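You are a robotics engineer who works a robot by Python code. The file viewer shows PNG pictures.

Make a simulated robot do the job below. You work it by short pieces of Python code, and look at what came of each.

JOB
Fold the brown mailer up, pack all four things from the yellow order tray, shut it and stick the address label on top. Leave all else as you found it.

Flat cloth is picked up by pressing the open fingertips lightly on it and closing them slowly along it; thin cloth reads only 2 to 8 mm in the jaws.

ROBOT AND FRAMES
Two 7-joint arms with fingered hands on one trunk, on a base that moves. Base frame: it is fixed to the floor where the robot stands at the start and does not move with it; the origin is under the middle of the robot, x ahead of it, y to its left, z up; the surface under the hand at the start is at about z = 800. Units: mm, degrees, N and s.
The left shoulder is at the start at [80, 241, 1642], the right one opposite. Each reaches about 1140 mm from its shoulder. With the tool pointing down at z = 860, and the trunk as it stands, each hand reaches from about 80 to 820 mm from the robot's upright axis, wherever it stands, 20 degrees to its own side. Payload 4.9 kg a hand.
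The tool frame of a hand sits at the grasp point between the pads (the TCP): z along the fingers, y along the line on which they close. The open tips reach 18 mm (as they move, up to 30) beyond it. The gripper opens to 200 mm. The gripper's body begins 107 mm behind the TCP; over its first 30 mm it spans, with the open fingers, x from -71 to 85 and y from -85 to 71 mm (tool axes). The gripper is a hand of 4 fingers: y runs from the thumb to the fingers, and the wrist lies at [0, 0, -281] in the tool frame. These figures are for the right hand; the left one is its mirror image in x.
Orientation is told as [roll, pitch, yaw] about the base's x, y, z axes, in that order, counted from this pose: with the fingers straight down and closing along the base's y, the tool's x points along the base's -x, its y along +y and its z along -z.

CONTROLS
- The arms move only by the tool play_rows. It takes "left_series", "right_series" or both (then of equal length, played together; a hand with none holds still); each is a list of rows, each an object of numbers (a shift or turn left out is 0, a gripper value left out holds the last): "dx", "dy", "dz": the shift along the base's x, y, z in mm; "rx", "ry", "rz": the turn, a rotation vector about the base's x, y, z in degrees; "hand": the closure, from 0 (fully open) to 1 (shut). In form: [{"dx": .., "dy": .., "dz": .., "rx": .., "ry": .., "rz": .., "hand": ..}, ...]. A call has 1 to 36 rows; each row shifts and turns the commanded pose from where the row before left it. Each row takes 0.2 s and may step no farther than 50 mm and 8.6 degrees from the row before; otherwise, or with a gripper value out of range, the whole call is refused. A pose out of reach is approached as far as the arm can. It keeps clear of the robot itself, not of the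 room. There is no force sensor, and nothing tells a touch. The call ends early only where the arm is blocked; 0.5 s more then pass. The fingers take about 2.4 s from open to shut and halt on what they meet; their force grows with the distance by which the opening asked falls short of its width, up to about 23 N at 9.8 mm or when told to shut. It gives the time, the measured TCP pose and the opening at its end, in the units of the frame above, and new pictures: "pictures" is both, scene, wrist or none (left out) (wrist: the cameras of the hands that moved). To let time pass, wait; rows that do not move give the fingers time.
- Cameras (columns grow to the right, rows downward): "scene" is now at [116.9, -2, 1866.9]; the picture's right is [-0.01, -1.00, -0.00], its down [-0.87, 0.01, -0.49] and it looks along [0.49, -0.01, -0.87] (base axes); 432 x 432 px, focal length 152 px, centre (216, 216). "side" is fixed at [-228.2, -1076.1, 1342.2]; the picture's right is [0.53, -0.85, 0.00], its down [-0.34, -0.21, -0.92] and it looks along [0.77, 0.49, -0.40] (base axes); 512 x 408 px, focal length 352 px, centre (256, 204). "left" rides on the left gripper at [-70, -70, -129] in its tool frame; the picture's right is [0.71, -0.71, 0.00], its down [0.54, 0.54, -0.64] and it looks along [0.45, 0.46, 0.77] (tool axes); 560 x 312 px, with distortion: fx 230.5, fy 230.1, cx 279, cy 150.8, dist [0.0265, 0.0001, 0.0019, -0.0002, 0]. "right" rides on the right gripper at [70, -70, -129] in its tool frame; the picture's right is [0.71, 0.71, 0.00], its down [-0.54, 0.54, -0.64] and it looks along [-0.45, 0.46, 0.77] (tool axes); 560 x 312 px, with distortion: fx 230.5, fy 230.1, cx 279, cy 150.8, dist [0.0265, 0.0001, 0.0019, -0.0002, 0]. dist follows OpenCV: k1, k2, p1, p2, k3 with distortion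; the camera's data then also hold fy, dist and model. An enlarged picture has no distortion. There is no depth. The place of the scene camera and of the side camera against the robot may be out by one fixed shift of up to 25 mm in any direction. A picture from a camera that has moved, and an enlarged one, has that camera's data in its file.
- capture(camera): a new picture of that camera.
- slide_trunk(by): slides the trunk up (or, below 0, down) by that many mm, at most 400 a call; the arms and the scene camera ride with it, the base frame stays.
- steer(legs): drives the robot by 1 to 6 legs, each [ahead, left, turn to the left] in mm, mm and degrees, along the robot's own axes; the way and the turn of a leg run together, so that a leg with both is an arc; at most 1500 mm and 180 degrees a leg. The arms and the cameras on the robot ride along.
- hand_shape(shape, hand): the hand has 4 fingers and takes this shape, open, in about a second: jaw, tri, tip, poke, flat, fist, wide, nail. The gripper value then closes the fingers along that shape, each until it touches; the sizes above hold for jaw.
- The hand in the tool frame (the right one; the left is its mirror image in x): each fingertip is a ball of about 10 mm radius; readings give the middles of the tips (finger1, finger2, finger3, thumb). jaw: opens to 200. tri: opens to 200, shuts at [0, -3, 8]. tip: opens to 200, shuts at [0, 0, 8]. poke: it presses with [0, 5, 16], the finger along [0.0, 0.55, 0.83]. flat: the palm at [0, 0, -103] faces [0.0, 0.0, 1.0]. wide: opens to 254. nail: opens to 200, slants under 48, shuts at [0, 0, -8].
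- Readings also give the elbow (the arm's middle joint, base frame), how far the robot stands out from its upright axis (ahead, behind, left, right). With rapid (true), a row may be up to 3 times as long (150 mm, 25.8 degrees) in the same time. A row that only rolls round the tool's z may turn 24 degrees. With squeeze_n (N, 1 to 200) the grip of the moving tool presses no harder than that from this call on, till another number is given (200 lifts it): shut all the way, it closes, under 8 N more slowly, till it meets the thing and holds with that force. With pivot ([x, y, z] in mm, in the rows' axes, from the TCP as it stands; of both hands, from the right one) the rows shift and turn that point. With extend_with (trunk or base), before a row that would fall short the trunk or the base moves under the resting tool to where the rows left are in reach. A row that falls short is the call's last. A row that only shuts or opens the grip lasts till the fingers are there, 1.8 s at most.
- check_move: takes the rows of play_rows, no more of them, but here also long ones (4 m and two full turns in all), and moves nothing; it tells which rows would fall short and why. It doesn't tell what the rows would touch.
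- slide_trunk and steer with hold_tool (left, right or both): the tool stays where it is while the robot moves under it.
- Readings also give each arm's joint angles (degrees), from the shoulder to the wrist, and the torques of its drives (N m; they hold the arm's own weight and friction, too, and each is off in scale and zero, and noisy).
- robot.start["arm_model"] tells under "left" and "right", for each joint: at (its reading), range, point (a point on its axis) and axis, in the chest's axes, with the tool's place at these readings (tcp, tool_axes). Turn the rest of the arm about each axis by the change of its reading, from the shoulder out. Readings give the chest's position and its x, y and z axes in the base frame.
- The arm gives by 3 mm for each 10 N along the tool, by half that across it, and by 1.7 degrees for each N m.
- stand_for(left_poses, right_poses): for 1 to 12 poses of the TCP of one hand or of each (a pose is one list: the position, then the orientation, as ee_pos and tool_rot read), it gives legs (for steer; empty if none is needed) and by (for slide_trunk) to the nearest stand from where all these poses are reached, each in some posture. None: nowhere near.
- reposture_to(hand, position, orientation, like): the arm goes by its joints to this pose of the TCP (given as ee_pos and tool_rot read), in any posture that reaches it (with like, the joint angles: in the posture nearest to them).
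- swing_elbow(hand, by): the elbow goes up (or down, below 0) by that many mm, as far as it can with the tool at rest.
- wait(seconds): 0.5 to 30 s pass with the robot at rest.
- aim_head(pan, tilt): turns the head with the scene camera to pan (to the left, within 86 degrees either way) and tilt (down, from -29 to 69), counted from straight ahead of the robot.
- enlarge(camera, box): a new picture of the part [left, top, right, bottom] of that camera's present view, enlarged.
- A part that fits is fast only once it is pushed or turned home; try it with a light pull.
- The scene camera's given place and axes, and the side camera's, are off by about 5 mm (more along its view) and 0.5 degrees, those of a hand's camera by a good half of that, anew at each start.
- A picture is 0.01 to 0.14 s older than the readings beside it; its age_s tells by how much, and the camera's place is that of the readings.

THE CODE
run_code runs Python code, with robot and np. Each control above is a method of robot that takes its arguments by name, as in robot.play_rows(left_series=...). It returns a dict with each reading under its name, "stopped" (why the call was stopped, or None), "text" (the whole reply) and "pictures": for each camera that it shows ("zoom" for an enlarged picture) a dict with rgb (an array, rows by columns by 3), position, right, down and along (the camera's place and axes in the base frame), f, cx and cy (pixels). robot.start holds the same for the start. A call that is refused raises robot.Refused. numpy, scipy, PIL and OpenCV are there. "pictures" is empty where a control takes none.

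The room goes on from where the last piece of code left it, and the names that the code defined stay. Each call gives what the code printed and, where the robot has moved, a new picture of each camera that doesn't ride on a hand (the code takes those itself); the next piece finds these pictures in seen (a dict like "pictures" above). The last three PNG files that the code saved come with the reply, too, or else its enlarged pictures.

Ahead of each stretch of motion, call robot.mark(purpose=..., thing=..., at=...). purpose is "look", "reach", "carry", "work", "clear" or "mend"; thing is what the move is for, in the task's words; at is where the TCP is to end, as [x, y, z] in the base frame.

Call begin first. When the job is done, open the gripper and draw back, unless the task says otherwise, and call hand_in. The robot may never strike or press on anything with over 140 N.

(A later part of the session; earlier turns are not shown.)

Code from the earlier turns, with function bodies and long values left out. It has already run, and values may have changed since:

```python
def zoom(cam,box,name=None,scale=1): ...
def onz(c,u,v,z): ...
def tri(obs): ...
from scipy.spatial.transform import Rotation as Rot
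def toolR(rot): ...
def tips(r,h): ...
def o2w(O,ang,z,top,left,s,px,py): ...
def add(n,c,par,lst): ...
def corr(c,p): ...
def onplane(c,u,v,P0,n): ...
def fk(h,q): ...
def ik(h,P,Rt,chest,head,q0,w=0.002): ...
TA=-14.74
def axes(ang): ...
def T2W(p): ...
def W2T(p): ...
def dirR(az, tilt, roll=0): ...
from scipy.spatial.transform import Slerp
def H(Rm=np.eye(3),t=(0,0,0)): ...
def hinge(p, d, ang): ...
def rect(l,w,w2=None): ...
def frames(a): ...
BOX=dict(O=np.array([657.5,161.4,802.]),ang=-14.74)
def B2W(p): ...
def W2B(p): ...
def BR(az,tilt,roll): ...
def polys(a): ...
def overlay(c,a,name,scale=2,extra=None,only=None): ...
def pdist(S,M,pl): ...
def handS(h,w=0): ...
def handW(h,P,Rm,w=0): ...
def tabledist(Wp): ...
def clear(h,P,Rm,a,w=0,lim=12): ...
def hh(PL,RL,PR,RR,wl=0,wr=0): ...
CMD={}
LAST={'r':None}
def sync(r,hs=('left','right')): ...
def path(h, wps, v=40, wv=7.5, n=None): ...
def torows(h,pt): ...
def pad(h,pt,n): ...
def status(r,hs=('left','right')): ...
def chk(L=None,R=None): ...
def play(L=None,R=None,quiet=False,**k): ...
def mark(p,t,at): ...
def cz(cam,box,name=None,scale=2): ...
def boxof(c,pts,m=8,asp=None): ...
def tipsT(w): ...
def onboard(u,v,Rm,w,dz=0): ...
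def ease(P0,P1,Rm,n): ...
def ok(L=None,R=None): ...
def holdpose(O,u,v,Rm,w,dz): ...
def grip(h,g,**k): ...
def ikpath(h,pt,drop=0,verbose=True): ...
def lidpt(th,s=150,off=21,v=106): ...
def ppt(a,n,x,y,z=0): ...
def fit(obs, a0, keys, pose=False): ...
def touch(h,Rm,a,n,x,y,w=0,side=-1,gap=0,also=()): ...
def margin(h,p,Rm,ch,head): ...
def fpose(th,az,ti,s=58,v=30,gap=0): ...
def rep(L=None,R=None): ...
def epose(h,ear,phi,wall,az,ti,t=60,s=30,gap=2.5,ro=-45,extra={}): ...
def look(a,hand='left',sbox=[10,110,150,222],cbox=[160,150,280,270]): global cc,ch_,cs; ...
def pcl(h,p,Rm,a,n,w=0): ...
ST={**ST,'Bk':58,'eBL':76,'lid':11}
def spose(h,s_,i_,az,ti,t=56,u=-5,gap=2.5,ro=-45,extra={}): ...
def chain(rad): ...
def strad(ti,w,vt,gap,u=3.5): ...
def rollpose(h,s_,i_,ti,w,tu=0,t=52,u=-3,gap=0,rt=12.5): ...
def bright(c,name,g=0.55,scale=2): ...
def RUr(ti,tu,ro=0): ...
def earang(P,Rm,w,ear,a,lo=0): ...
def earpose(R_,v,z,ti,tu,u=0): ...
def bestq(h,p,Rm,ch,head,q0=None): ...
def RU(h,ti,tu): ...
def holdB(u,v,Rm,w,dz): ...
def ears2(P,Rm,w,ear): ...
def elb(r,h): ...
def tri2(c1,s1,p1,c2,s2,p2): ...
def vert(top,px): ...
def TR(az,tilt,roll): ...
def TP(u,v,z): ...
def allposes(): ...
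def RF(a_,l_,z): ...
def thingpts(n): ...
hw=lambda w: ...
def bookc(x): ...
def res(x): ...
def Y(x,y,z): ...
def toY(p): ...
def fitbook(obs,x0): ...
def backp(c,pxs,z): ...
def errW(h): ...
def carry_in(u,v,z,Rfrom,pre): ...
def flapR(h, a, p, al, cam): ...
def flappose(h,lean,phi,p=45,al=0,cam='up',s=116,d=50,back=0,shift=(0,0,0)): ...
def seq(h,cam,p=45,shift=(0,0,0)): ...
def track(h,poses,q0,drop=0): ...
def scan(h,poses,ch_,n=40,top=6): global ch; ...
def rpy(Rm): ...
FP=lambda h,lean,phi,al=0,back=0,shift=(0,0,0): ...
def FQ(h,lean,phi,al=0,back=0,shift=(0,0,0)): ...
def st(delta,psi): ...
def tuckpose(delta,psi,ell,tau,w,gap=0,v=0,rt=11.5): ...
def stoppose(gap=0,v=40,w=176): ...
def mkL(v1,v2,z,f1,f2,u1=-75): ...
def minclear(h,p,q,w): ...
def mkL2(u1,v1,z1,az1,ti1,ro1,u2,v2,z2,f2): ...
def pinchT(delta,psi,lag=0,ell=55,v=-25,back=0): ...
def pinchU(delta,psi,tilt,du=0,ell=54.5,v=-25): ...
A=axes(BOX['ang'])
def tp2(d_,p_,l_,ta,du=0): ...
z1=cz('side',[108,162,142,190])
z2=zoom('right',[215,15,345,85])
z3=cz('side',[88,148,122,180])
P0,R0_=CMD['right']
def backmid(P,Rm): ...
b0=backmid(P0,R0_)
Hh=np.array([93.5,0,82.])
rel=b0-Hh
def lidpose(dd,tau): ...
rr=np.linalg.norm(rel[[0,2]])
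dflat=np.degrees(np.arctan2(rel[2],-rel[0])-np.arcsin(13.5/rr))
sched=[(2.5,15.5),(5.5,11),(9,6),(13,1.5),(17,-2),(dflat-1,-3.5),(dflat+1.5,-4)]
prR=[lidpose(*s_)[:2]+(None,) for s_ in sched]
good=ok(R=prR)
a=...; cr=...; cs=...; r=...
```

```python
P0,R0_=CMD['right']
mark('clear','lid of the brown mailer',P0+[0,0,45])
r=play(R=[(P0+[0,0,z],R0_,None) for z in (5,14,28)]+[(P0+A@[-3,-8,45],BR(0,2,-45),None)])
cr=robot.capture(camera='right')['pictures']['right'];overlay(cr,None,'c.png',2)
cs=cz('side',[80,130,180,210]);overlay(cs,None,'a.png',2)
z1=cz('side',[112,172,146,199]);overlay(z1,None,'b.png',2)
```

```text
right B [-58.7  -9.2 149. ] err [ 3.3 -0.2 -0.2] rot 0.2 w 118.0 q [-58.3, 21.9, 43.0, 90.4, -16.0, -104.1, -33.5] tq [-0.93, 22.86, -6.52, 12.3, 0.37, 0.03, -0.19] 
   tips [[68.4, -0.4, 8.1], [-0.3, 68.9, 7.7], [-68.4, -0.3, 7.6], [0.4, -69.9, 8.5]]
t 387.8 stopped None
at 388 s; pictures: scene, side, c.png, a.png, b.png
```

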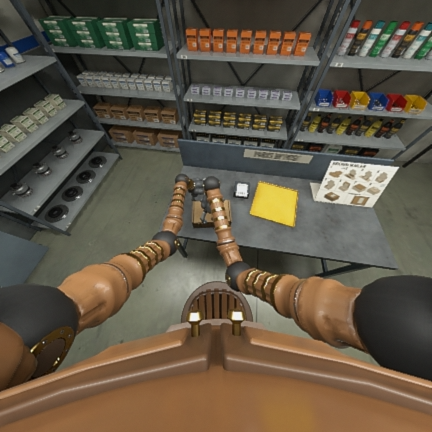

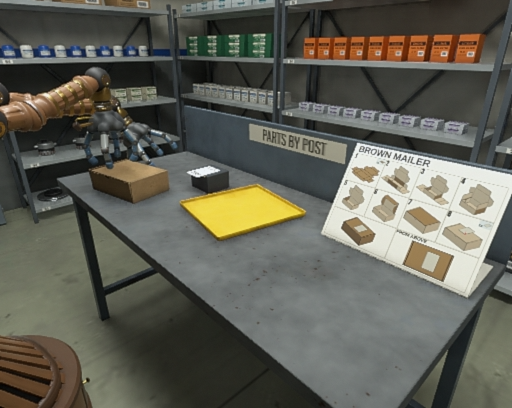

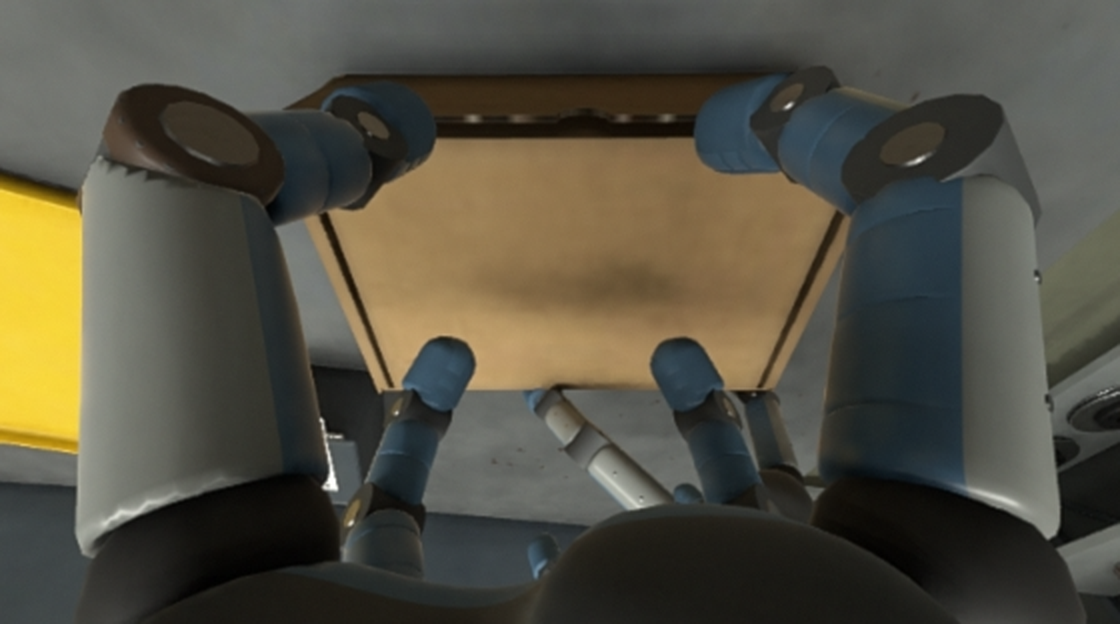

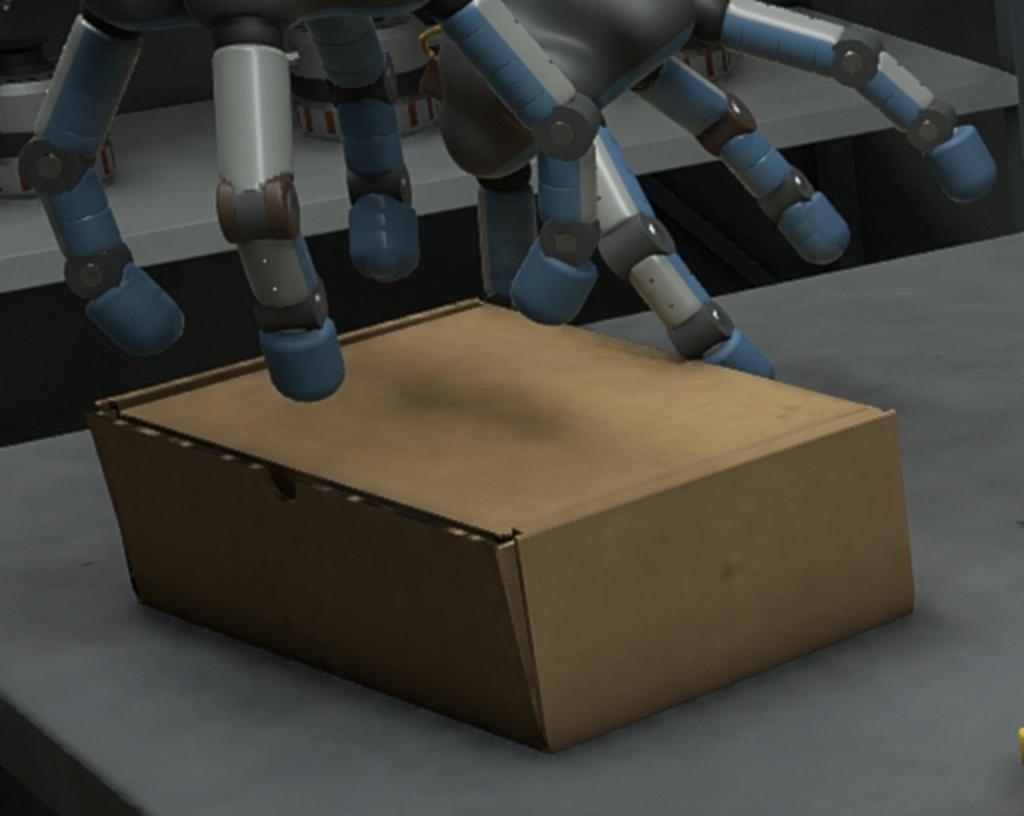

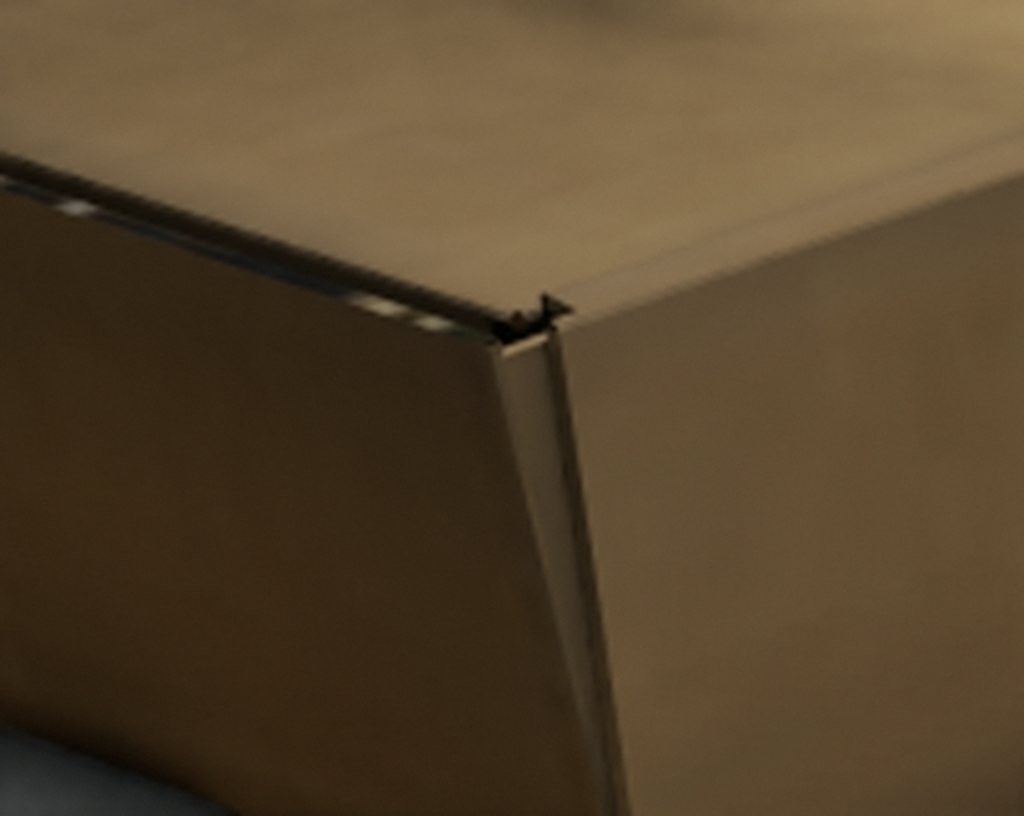

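```python
z1=cz('side',[182,158,236,200]);overlay(z1,None,'a.png',2,extra=thingpts('label'))
z2=cz('scene',[228,176,256,204]);overlay(z2,None,'b.png',2,extra=thingpts('label'))
z3=cz('side',[330,205,440,300]);overlay(z3,None,'c.png',2)
obs=[(cs,2,(548,753),'base',(-86.5,-131)),(cs,2,(912,611),'base',(86.5,-131)),(cs,2,(140,604),'base',(-86.5,131)),(cs,2,(89,415),'F',(84,-128)),(cs,2,(497,546),'F',(84,128)),
     (cs,2,(120,414),'lid',(169.5,120)),(cs,2,(892,411),'sR',(83,88)),(cr,2,(377,390),'Bk',(83.5,-128)),(cr,2,(772,389),'Bk',(83.5,128)),(cr,2,(583,137),'lid',(169.5,0))]
a=fit(obs,{**st(0,86),'F':86},['lid','F','Bk'],pose=True);A=axes(BOX['ang'])
```

```text
{'lid': 90.9, 'F': 85.2, 'Bk': 90.3} res [0.7 0.7 2.2 3.5 2.4 0.8 0.6 3.6 4.  2.2] ('T', array([ 15. , -86.9, 802. ]), np.float64(11.79))
at 388 s; pictures: a.png, b.png, c.png
```

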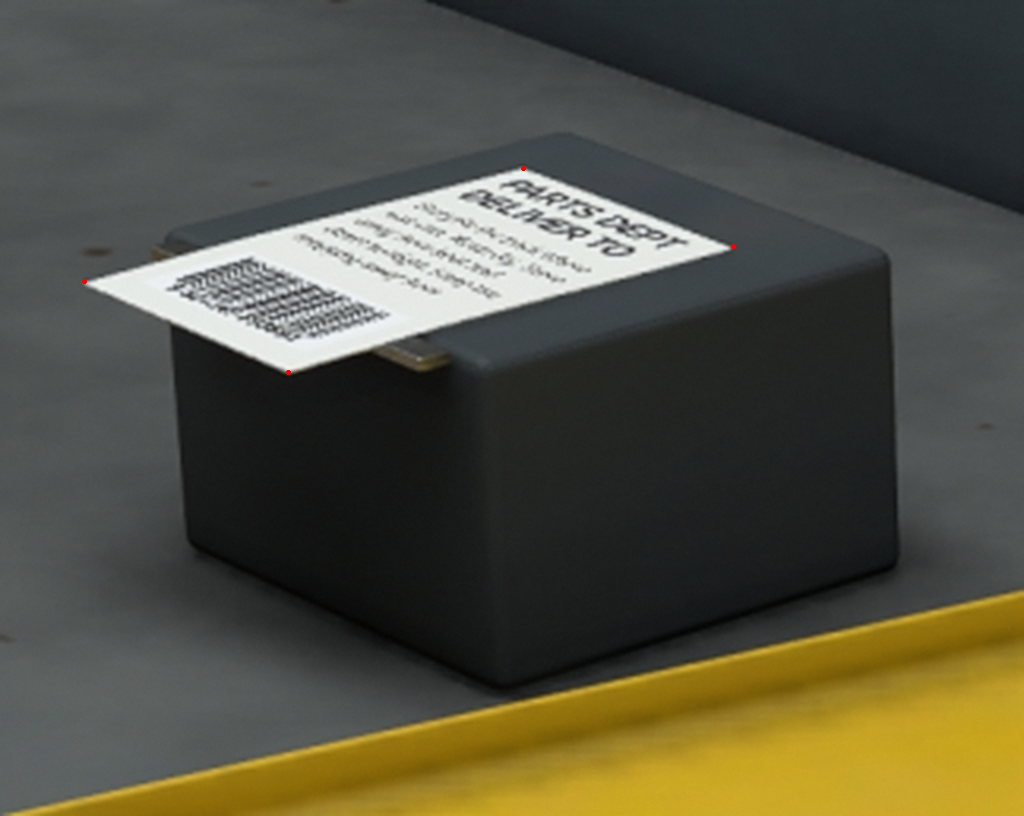

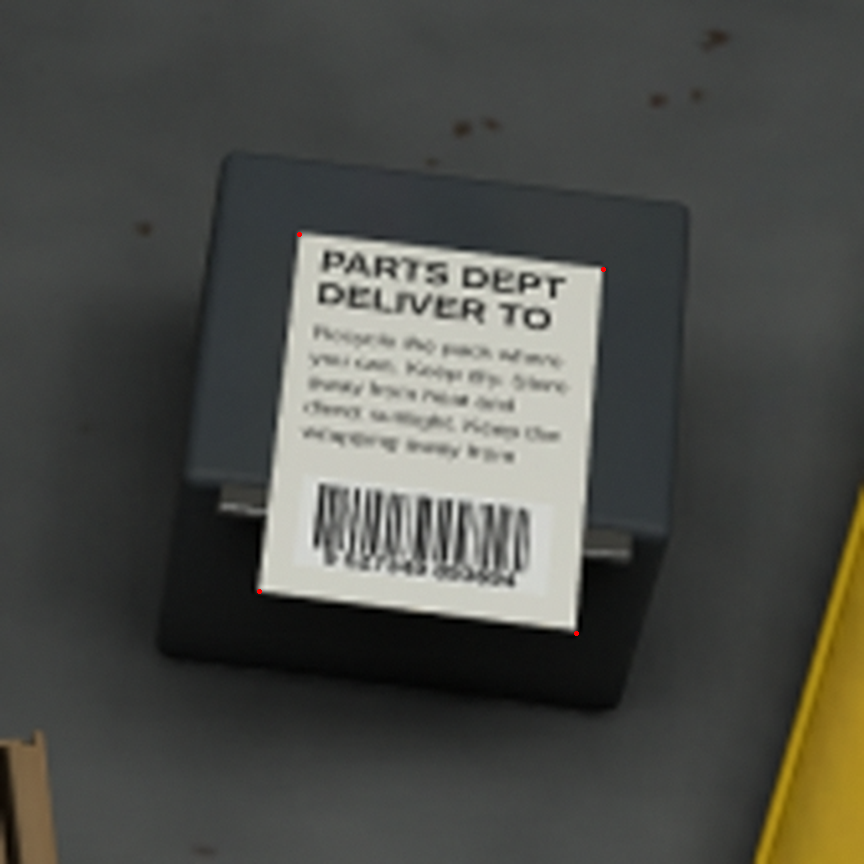

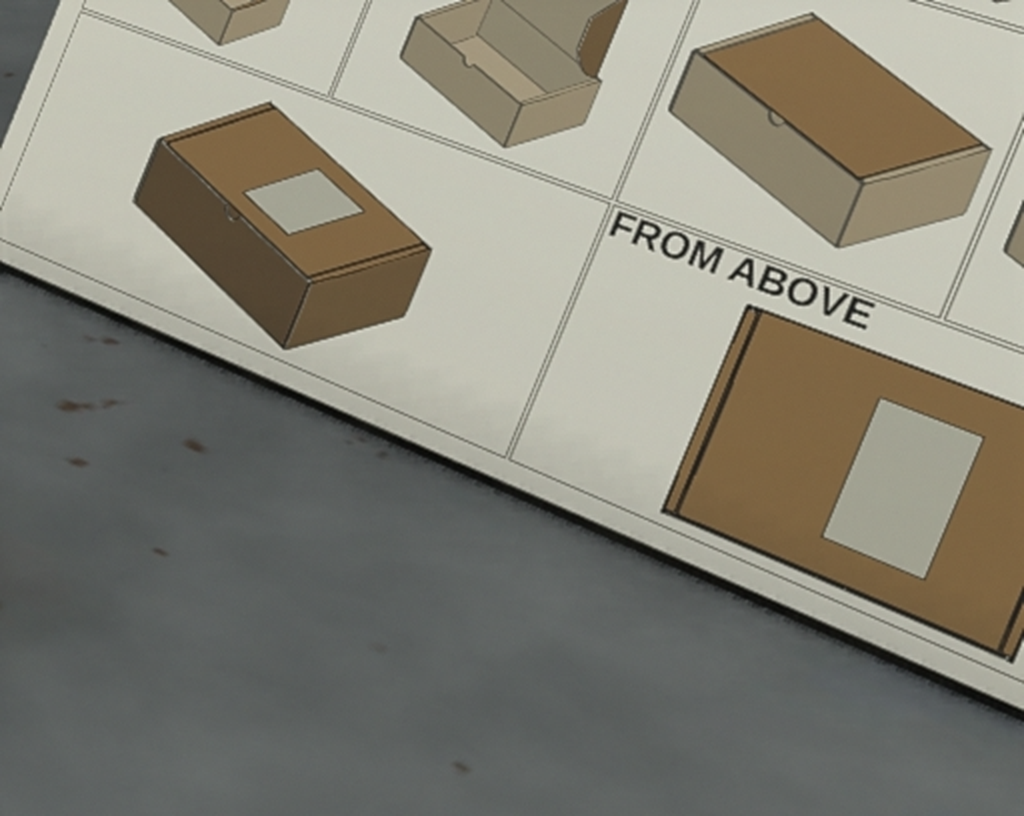

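```python
ST.update(a);ST['tuck']=88;ST['dL']=ST['dR']=88
AZ=11.0
def RlabT(az,tilt): return TR(az,tilt,az+45)   # camera on the right side
Rl=RlabT(AZ,82);print('camera dir',(Rl@np.array([1,-1,0])/2**.5)@axes(TA))
tipc=TP(193,-290,874.2)
def labpose(back): return tipc-(8+back)*Rl[:,2]
def dispclear(h,p,q,w):
    S=handW(h,p,q,w);t_=W2T(S[:,:3])
    f=lambda u0,u1,v0,v1,z0,z1:(np.linalg.norm(np.maximum(np.stack([np.maximum(u0-t_[:,0],t_[:,0]-u1),np.maximum(v0-t_[:,1],t_[:,1]-v1),np.maximum(z0-t_[:,2],t_[:,2]-z1)],1),0),axis=1)-S[:,3]).min()
    y=toY(S[:,:3]);tr=(np.linalg.norm(np.maximum(np.stack([np.maximum(-4-y[:,0],y[:,0]-335),np.maximum(-316-y[:,1],y[:,1]-2),y[:,2]-818],1),0),axis=1)-S[:,3]).min()
    return round(f(217,323,-345,-227,799,873)),round(f(207,218,-338,-233,868,873)),round(f(183.5,297,-323,-247,874,875)),round(tr)
P0,R0_=CMD['right'];S_=Slerp([0,1],Rot.from_matrix(np.array([R0_,Rl])))
wR=[(B2W((-55,-150,165)),S_(0.35).as_matrix(),hw(40),35),(B2W((-10,-232,125)),S_(0.8).as_matrix(),None,30),(labpose(62),Rl,None,25),(labpose(30),Rl,None,16)]
prR=path('right',wR);w_=118
for i,(p,q,g) in enumerate(prR):
    w_=max(40,118-16*i);print(W2B(p).round(),clear('right',p,q,ST,w=w_,lim=20),dispclear('right',p,q,w_))
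print(dispclear('right',labpose(0),Rl,40),dispclear('right',labpose(0),Rl,2),clear('right',labpose(0),Rl,ST,w=40,lim=40))
print(rep(R=prR+[(labpose(0),Rl,None)]));print([ (o[0].round(),o[2][3].round()) for o in track('right',prR,LAST['r']['right_joint angles'])[-1:]])
PL0,RL0=CMD['left'];RLr=BR(0,6,135);n24=A@np.array([np.cos(np.radians(24)),0,np.sin(np.radians(24))])
wL=[(PL0+n24*14+[0,0,6],RL0,None,8),(B2W((180,45,150)),RL0,None,25),(B2W((125,5,170)),RLr,1-50/200,20)]
prL=path('left',wL)
for p,q,g in prL: print(W2B(p).round(),clear('left',p,q,ST,w=176,lim=20))
prL=[(PL0,RL0,None)]*2+prL
print(rep(L=prL),min(hh(*pad('left',prL,len(prR))[i][:2],*prR[i][:2],176,118) for i in range(len(prR))))
```

```text
camera dir [ 0.190809   -0.98162718  0.        ]
[-63. -40. 155.]  (209, 202, 186, 230)
[-61. -69. 159.]  (206, 198, 181, 219)
[-59. -97. 162.]  (206, 197, 178, 202)
[ -57. -121.  164.]  (207, 198, 178, 189)
[ -56. -142.  165.]  (209, 200, 179, 179)
[ -54. -159.  165.]  (209, 200, 179, 171)
[ -51. -175.  162.]  (204, 196, 175, 161)
[ -46. -190.  158.]  (197, 189, 168, 147)
[ -40. -204.  152.]  (189, 180, 160, 130)
[ -32. -216.  145.]  (180, 171, 150, 113)
[ -24. -225.  137.]  (170, 161, 140, 98)
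[ -15. -231.  129.]  (160, 151, 129, 85)
[  -3. -233.  119.]  (146, 137, 115, 72)
[  18. -234.  105.]  (122, 112, 90, 48)
[  43. -234.   90.]  (94, 85, 63, 21)
[  64. -234.   82.]  (72, 63, 40, 9)
[  81. -235.   79.]  (56, 47, 26, 7)
[  95. -235.   77.]  (42, 33, 15, 9)
(13, 10, 10, 14) (13, 4, -3, 20) eBR/palm:36 eFR/palm:35 sR/fing:38 sR/palm:30 tR/palm:31 iR/palm:38 table/1:20
every row is in reach
[(array([-104.,   -8.,   90.,   68., -134.,  -16.,    9.]), array([ 130., -287., -443.]))]
[185.  42.  84.] Bk/tip:8 Bk/fing:8 lid/tip:8 lid/fing:8 dL/fing:14 eBL/fing:11 sL/fing:9 tL/fing:13 iL/fing:13 table/0:15
[189.  43.  90.] Bk/tip:15 Bk/fing:15 lid/tip:15 lid/fing:16 dL/fing:18 eBL/fing:15 sL/fing:13 tL/fing:17 iL/fing:18
[188.  43. 107.] Bk/fing:20 sL/fing:19
[184.  45. 136.] 
[178.  45. 152.] 
[170.  40. 160.] 
[157.  32. 165.] 
[142.  20. 169.] 
[125.   5. 170.] 
every row is in reach 71.34580458095202
at 388 s; pictures: scene, side
```

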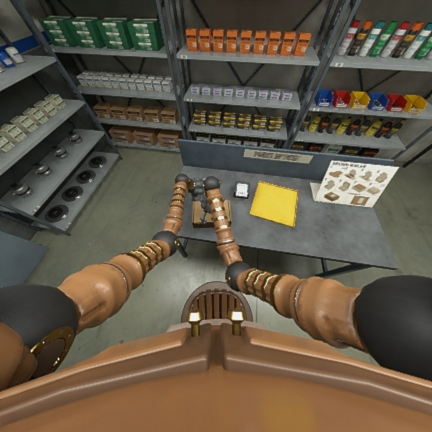

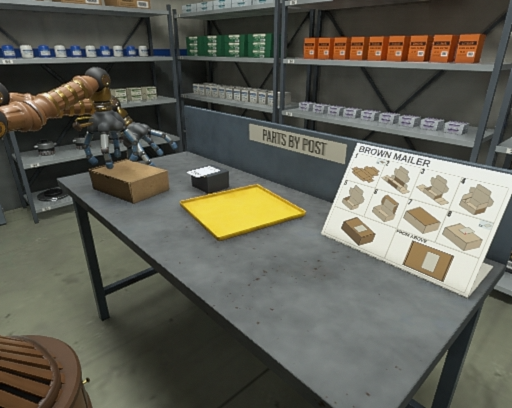

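```python
AZ=8.0;Rl=RlabT(AZ,79);tipc=TP(193,-287,874.2)
S_=Slerp([0,1],Rot.from_matrix(np.array([R0_,Rl])))
wR=[(B2W((-55,-150,165)),S_(0.35).as_matrix(),hw(40),35),(B2W((-8,-226,135)),S_(0.8).as_matrix(),None,30),(labpose(62)+[0,0,8],Rl,None,25),(labpose(30),Rl,None,16)]
prR=path('right',wR)
print([(clear('right',p,q,ST,w=40,lim=20),dispclear('right',p,q,40)[3]) for p,q,g in prR[-7:]],dispclear('right',labpose(0),Rl,40),clear('right',labpose(0),Rl,ST,w=40,lim=30))
# label frame (origin at far edge middle) and hand in that frame
Lo=TP(297.4,-285.3,874.4);LA=axes(TA)
HL=[(labpose(0)-Lo)@LA,LA.T@Rl]
def lay(u,v,z,gam,yaw=0):
    Rw=A@axes(yaw)@Rot.from_rotvec([0,np.radians(gam),0]).as_matrix();return B2W((u,v,z))+Rw@HL[0],Rw@HL[1]
for gam in (15,20,25):
    P,Rm=lay(59,-12,83,gam);print(gam,W2B(P).round(),clear('right',P,Rm,ST,w=0,lim=25),'| open',clear('right',P,Rm,ST,w=24,lim=25))
carry=[(labpose(0)+LA@[-25,0,10],Rl,None,10),(labpose(0)+LA@[-70,0,55],Rl,None,25),lay(90,-120,125,14,-6)+(None,35),lay(62,-20,112,20)+(None,30),lay(59,-12,84,20)+(None,12)]
full=path('right',wR+[(labpose(0),Rl)]+carry);print(len(full),rep(R=full))
for o in track('right',full,LAST['r']['right_joint angles'])[::4]: print(o[0].round(),o[2][3].round(),round(o[1],1))
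```

```text
[('', 94), ('', 82), ('sR/fing:18 tR/fing:18', 60), ('', 35), ('', 23), ('', 18), ('sR/palm:20 tR/palm:20', 16)] (15, 11, 10, 19) eBR/palm:28 eFR/palm:27 sR/palm:21 tR/palm:21 iR/palm:29 table/1:23
15 [-49. -15. 113.] F/tip:24 F/fing:2 lid/tip:10 lid/fing:6 tuck/tip:19 tuck/fing:6 | open F/tip:17 F/fing:-5 lid/tip:3 lid/fing:0 tuck/tip:11 tuck/fing:0
20 [-46. -15. 123.] F/fing:14 lid/tip:20 lid/fing:18 tuck/fing:19 | open F/tip:24 F/fing:8 lid/tip:13 lid/fing:13 tuck/tip:21 tuck/fing:13
25 [-42. -15. 132.]  | open F/fing:21 lid/tip:23 lid/fing:24
33 every row is in reach
[ -57.   19.   42.   94.  -18. -103.  -39.] [ 192. -110. -413.] 0.0
[-59.   3.  37. 106. -25. -90. -54.] [ 128. -203. -444.] 0.0
[-62. -11.  36. 107. -34. -66. -58.] [  73. -298. -445.] 0.0
[-65. -15.  40.  93. -57. -36. -51.] [  63. -330. -439.] 0.0
[ -74.    0.   69.   70. -138.  -11.    5.] [ 118. -234. -447.] 0.1
[ -36.    2.   32.   68. -143.  -11.    9.] [ 133. -226. -445.] 0.0
[-44. -12.  27.  93. -56. -19. -70.] [  51. -290. -445.] 0.0
[-55. -13.  22. 104. -34. -39. -87.] [  51. -302. -444.] 0.0
[-57. -11.  20. 100. -33. -39. -88.] [  61. -289. -446.] 0.0
at 388 s; pictures: scene, side
```

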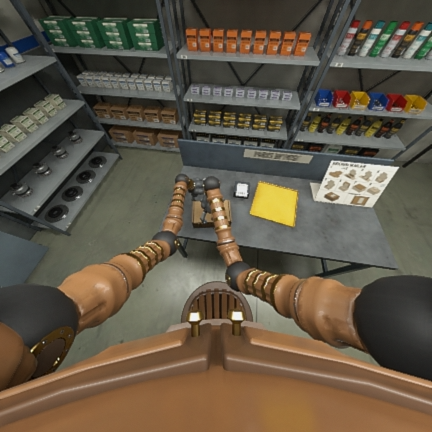

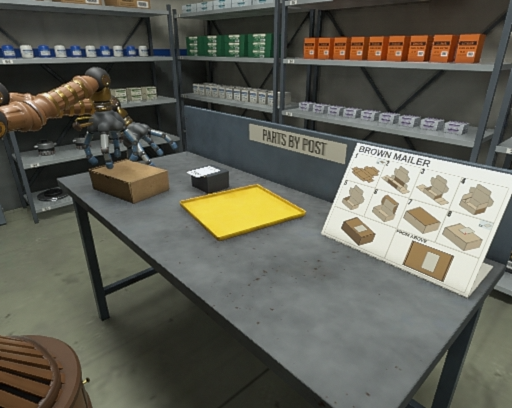

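```python
good=ok(L=prL,R=prR)
if good:
    mark('reach','address label',labpose(0))
    r=play(L=prL,R=prR)
    print(W2T(tips(r,'right')).round(1),elb(r,'right'))
    cr=robot.capture(camera='right')['pictures']['right'];overlay(cr,None,'c.png',2,extra=np.vstack([thingpts('label'),tips(r,'right')]))
    cs=cz('side',[140,140,240,220]);overlay(cs,None,'a.png',2,extra=tips(r,'right'))
    cc=cz('scene',[190,170,270,250]);overlay(cc,ST,'b.png',2.5)
```

```text
left B [125.5   1.8 168.8] err [ 0.5 -3.2 -1.2] rot 0.1 w 48.1 q [-17.9, 37.4, 1.6, 61.7, -2.9, -93.2, -116.9] tq [1.58, 23.21, 0.15, 10.24, -0.19, 0.48, 0.31] 
   tips [[-35.6, 0.4, 8.0], [-0.2, 34.2, 8.2], [33.9, 0.0, 8.0], [-0.2, -33.4, 8.1]]
right B [  99.8 -233.8   79. ] err [ 3.6 -3.9 -0.5] rot 0.1 w 38.6 q [-65.5, 2.7, 63.0, 69.2, -150.7, -10.1, 14.6] tq [-1.6, 8.42, -2.85, 14.46, 0.34, -1.66, -0.23] 
   tips [[29.6, 0.3, 8.6], [0.4, 30.0, 7.7], [-30.2, 0.1, 8.3], [0.4, -29.8, 9.0]]
t 392.3 stopped None
[[ 167.6 -315.2  858.6]
 [ 160.9 -274.1  858.4]
 [ 169.6 -272.4  900.3]
 [ 176.1 -314.7  899.6]] [ 131. -221. 1111.]
at 392 s; pictures: scene, side, c.png, a.png, b.png
```

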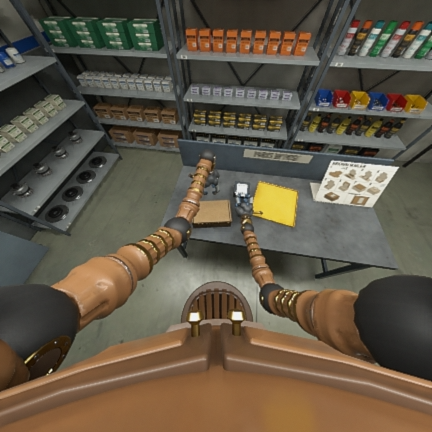

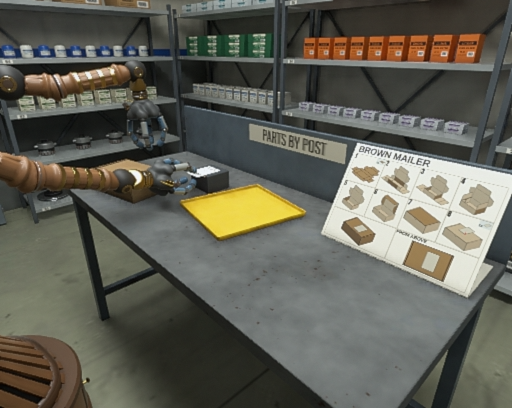

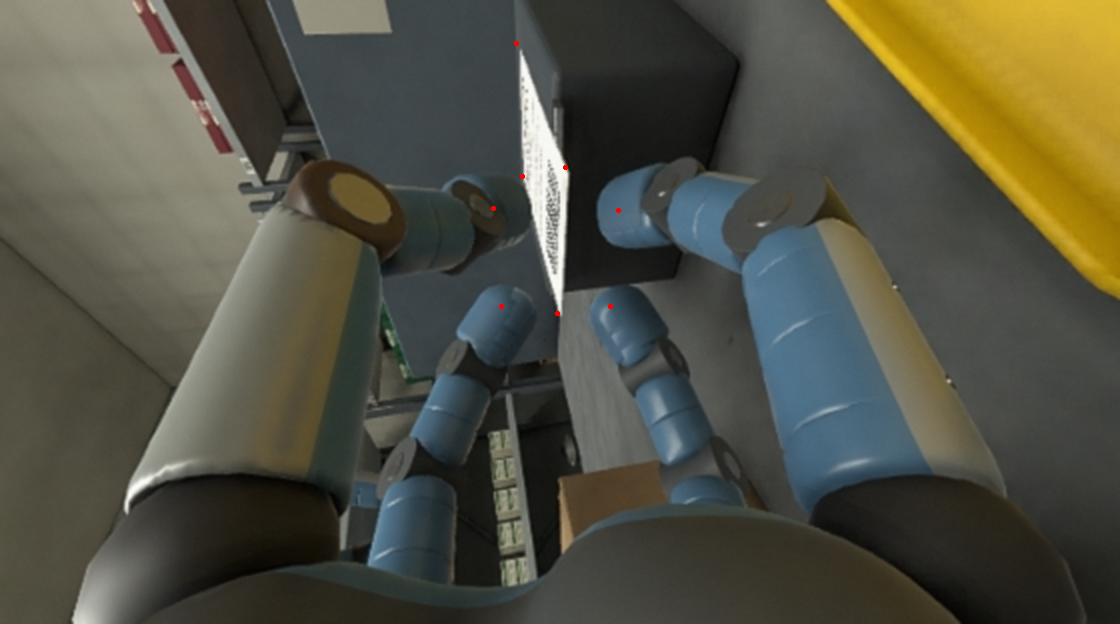

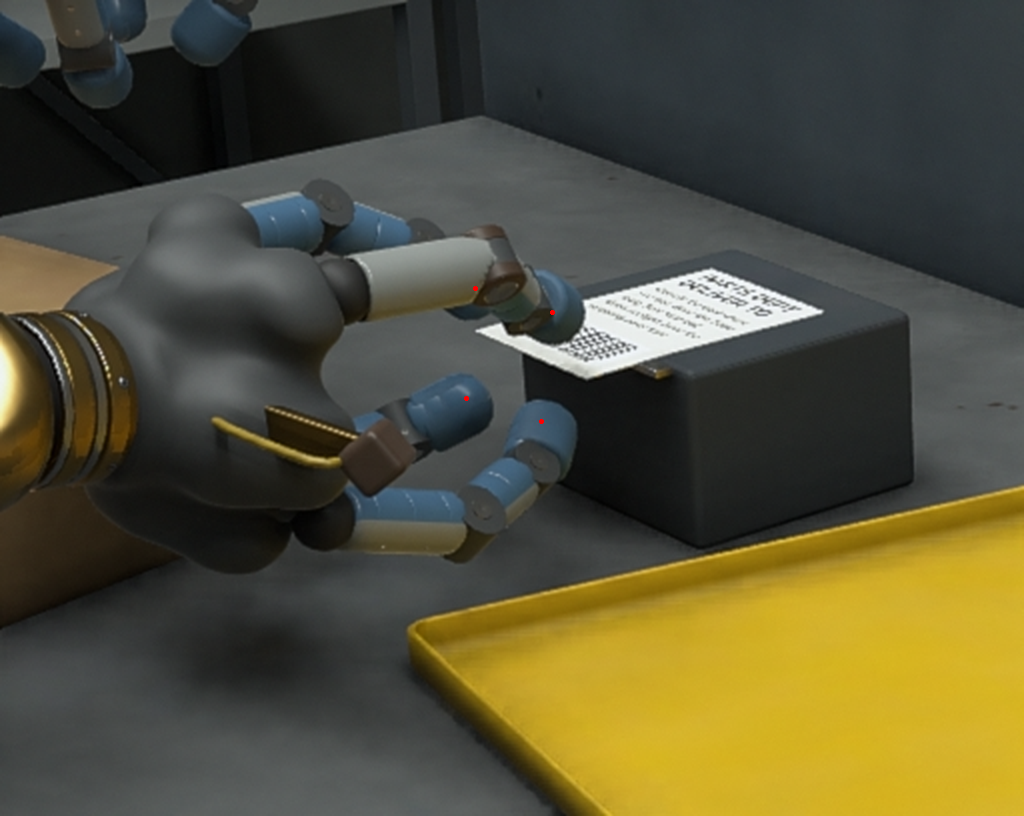

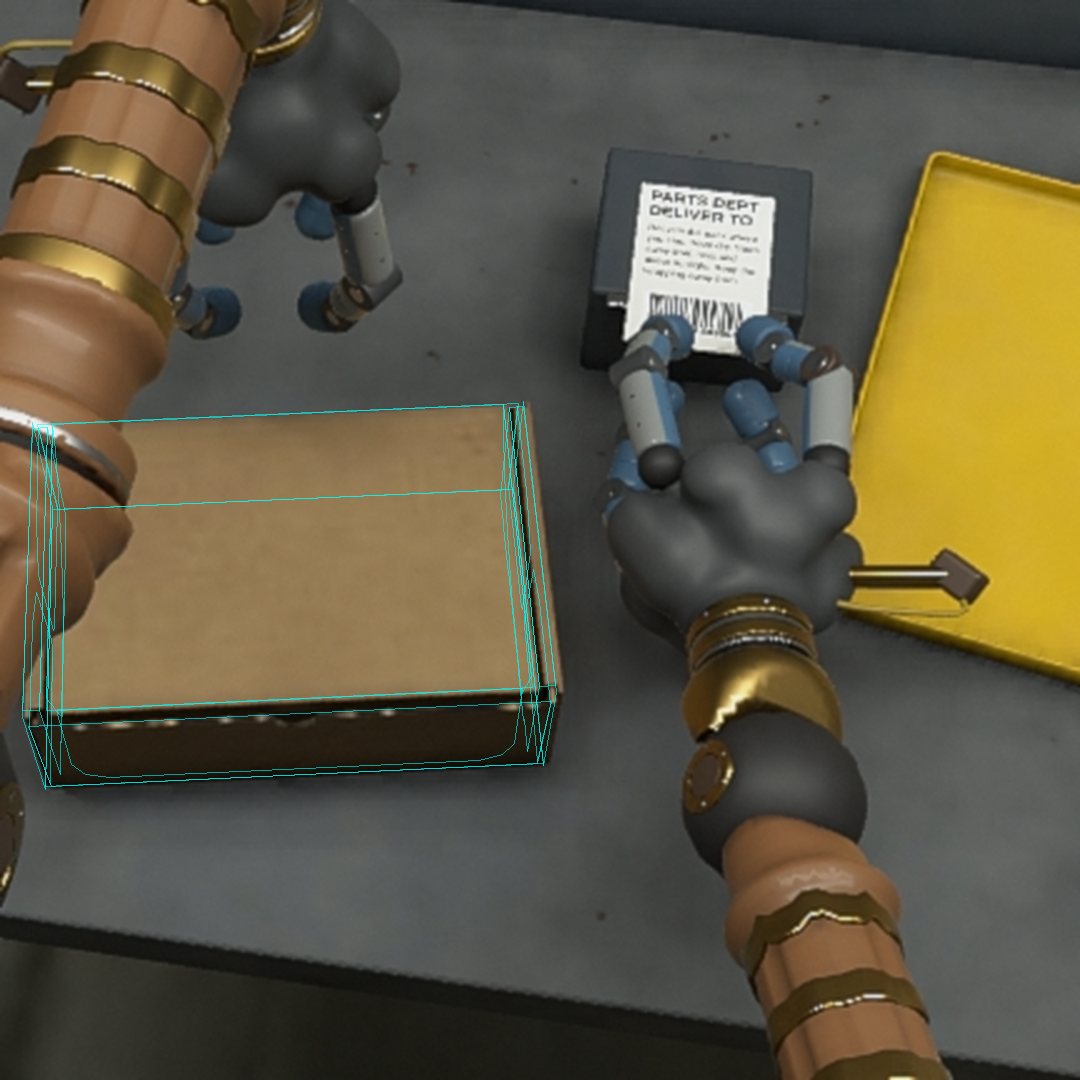

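```python
tipc=TP(193,-287,874.8);Pg=labpose(0)-errW('right')*0.9
r=play(R=path('right',[(Pg,Rl)],n=3))
print(W2T(tips(r,'right')).round(1),W2T(tips(r,'right').mean(0)).round(1))
cr=robot.capture(camera='right')['pictures']['right'];overlay(cr,None,'c.png',2,extra=np.vstack([thingpts('label'),tips(r,'right')]))
cs=cz('side',[170,155,230,203]);overlay(cs,None,'a.png',2,extra=tips(r,'right'))
z2=cz('scene',[226,178,260,212]);overlay(z2,None,'b.png',2)
```

```text
right B [ 124.2 -228.    74.4] err [ 1.9  0.2 -0.3] rot 0.1 w 38.6 q [-42.1, 6.5, 41.9, 64.2, -163.0, -10.7, 24.5] tq [-1.18, 14.33, -3.4, 14.37, 0.27, -1.78, -0.18] 
   tips [[29.6, 0.3, 8.6], [0.4, 30.0, 7.7], [-30.2, 0.1, 8.3], [0.4, -29.8, 9.0]]
t 394.0 stopped None
[[ 190.3 -304.6  854. ]
 [ 183.7 -263.4  853.8]
 [ 192.3 -261.8  895.7]
 [ 198.8 -304.1  895.1]] [ 191.3 -283.5  874.7]
at 394 s; pictures: scene, side, c.png, a.png, b.png
```

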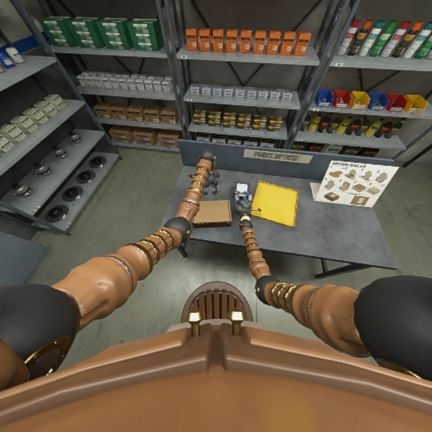

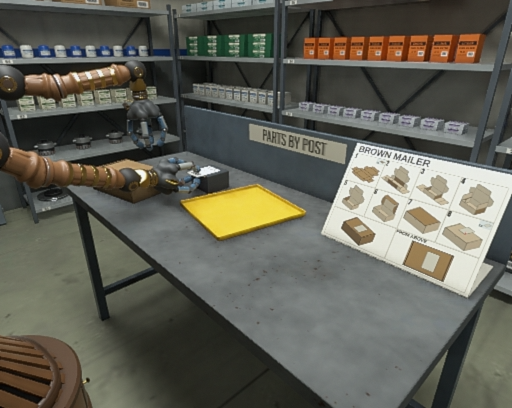

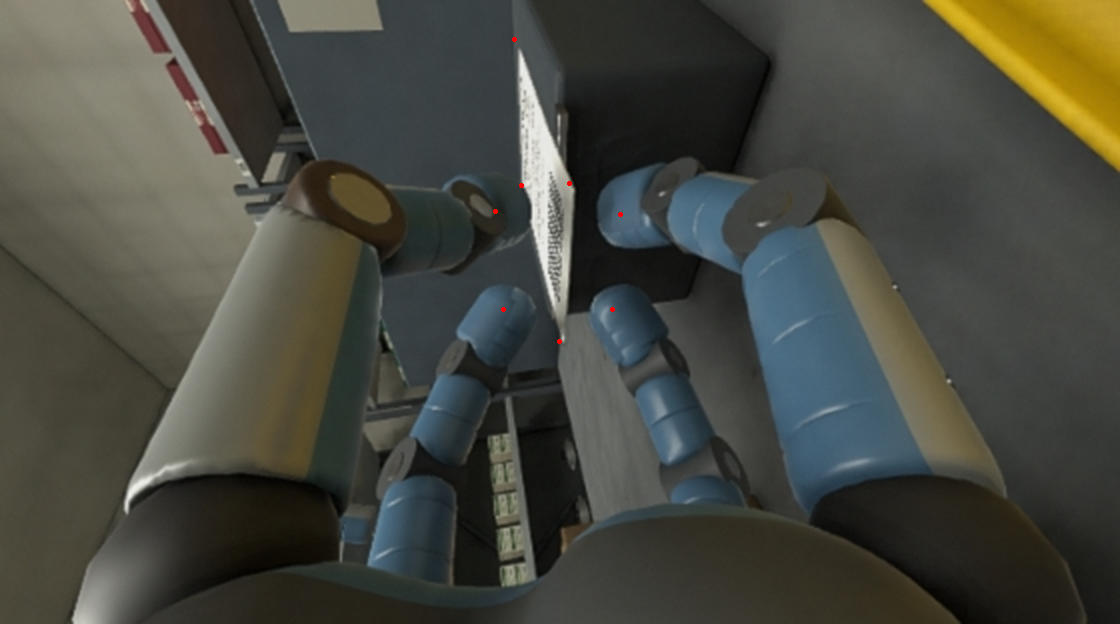

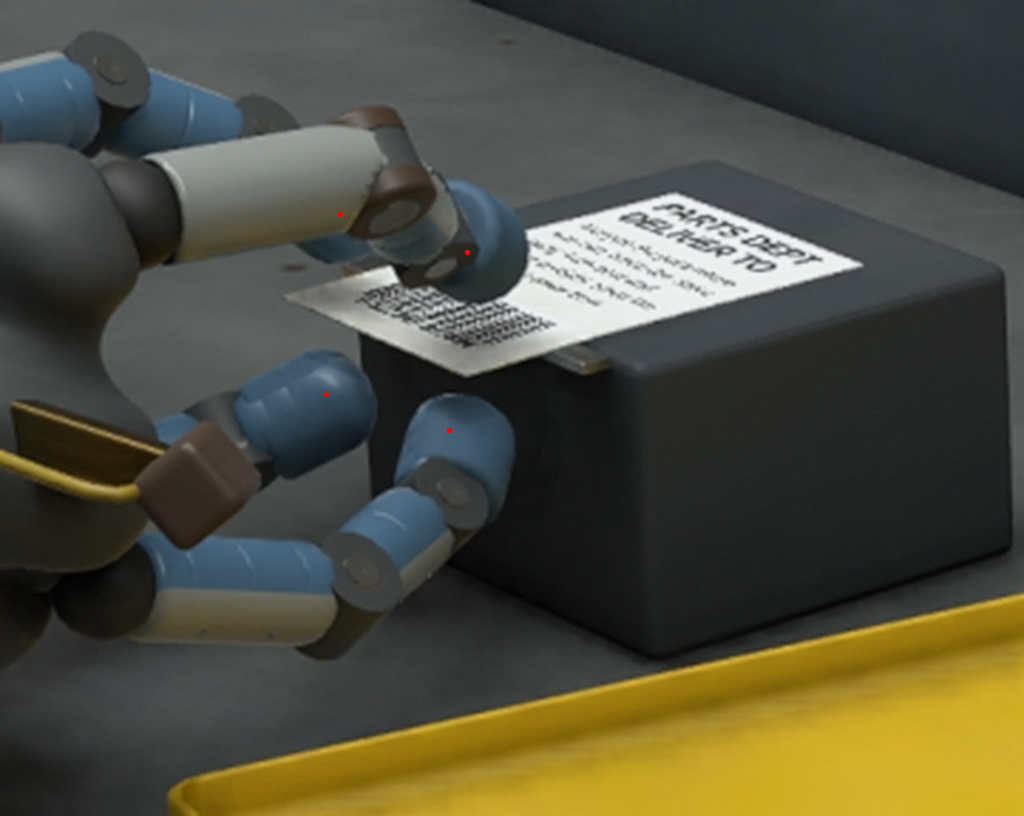

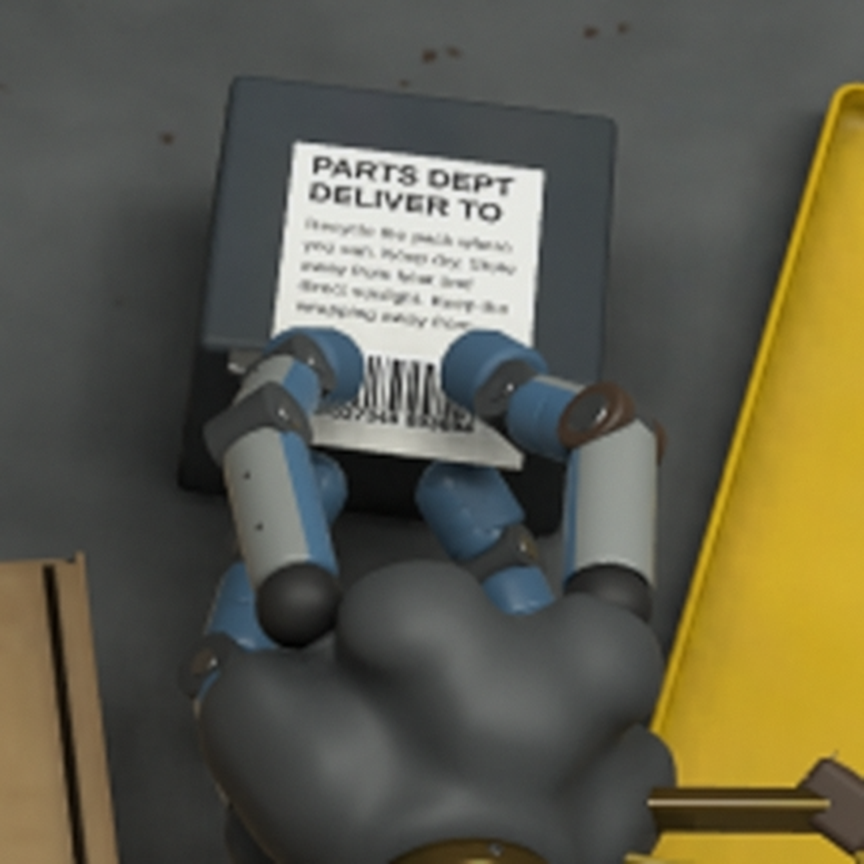

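```python
r=LAST['r'];print(r['text'])
print(W2T(tips(r,'right')).round(1))
from PIL import Image
c=robot.capture(camera='right')['pictures']['right'];Image.fromarray(c['rgb']).resize((1120,624),Image.LANCZOS).save('a1.png')
cs=robot.capture(camera='scene')['pictures']['scene'];Image.fromarray(cs['rgb']).resize((864,864),Image.LANCZOS).save('a2.png')
cs=robot.capture(camera='side')['pictures']['side'];Image.fromarray(cs['rgb']).resize((1024,816),Image.LANCZOS).save('a3.png')
```

```text
t: 394.0
left_ee_pos: [775.5, 69.1, 970.7]
left_tool_rot: [-4.2, 4.3, 132.0]
left_gripper_width: 48.1
left_shape: jaw
left_fingertips: [[-35.6, 0.4, 8.0], [-0.2, 34.2, 8.2], [33.9, 0.0, 8.0], [-0.2, -33.4, 8.1]]
left_joint angles: [-17.9, 37.4, 1.6, 61.7, -2.9, -93.2, -116.9]
left_joint torques: [1.43, 22.97, 0.2, 10.77, -0.18, 0.46, 0.32]
left_elbow: [354.8, 222.4, 1230.7]
right_ee_pos: [762.2, -160.5, 876.4]
right_tool_rot: [-74.6, -44.0, 72.3]
right_gripper_width: 38.6
right_shape: wide
right_fingertips: [[29.6, 0.3, 8.6], [0.4, 30.0, 7.7], [-30.2, 0.1, 8.3], [0.4, -29.8, 9.0]]
right_joint angles: [-42.1, 6.5, 41.9, 64.2, -163.0, -10.7, 24.5]
right_joint torques: [-1.18, 14.33, -3.4, 14.37, 0.27, -1.78, -0.18]
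right_elbow: [112.5, -115.4, 1118.6]
right joints allow a turn about the tool's z of: [170.0, -190.0]
trunk travel left (down, up): [-578.0, 262.0]
robot x, y, heading: [-28.1, 108.1, -4.7]
stands out: [868.0, 300.0, 339.0, 352.0]
chest position: [-21.1, 104.5, 1559.6]
chest axes: [[0.9965, -0.0832, -0.0043], [0.0832, 0.9965, 0.0005], [0.0042, -0.0008, 1.0]]
head pan, tilt: [-0.7, 60.2]
[[ 190.3 -304.6  854. ]
 [ 183.7 -263.4  853.8]
 [ 192.3 -261.8  895.7]
 [ 198.8 -304.1  895.1]]
at 394 s; pictures: a1.png, a2.png, a3.png
```

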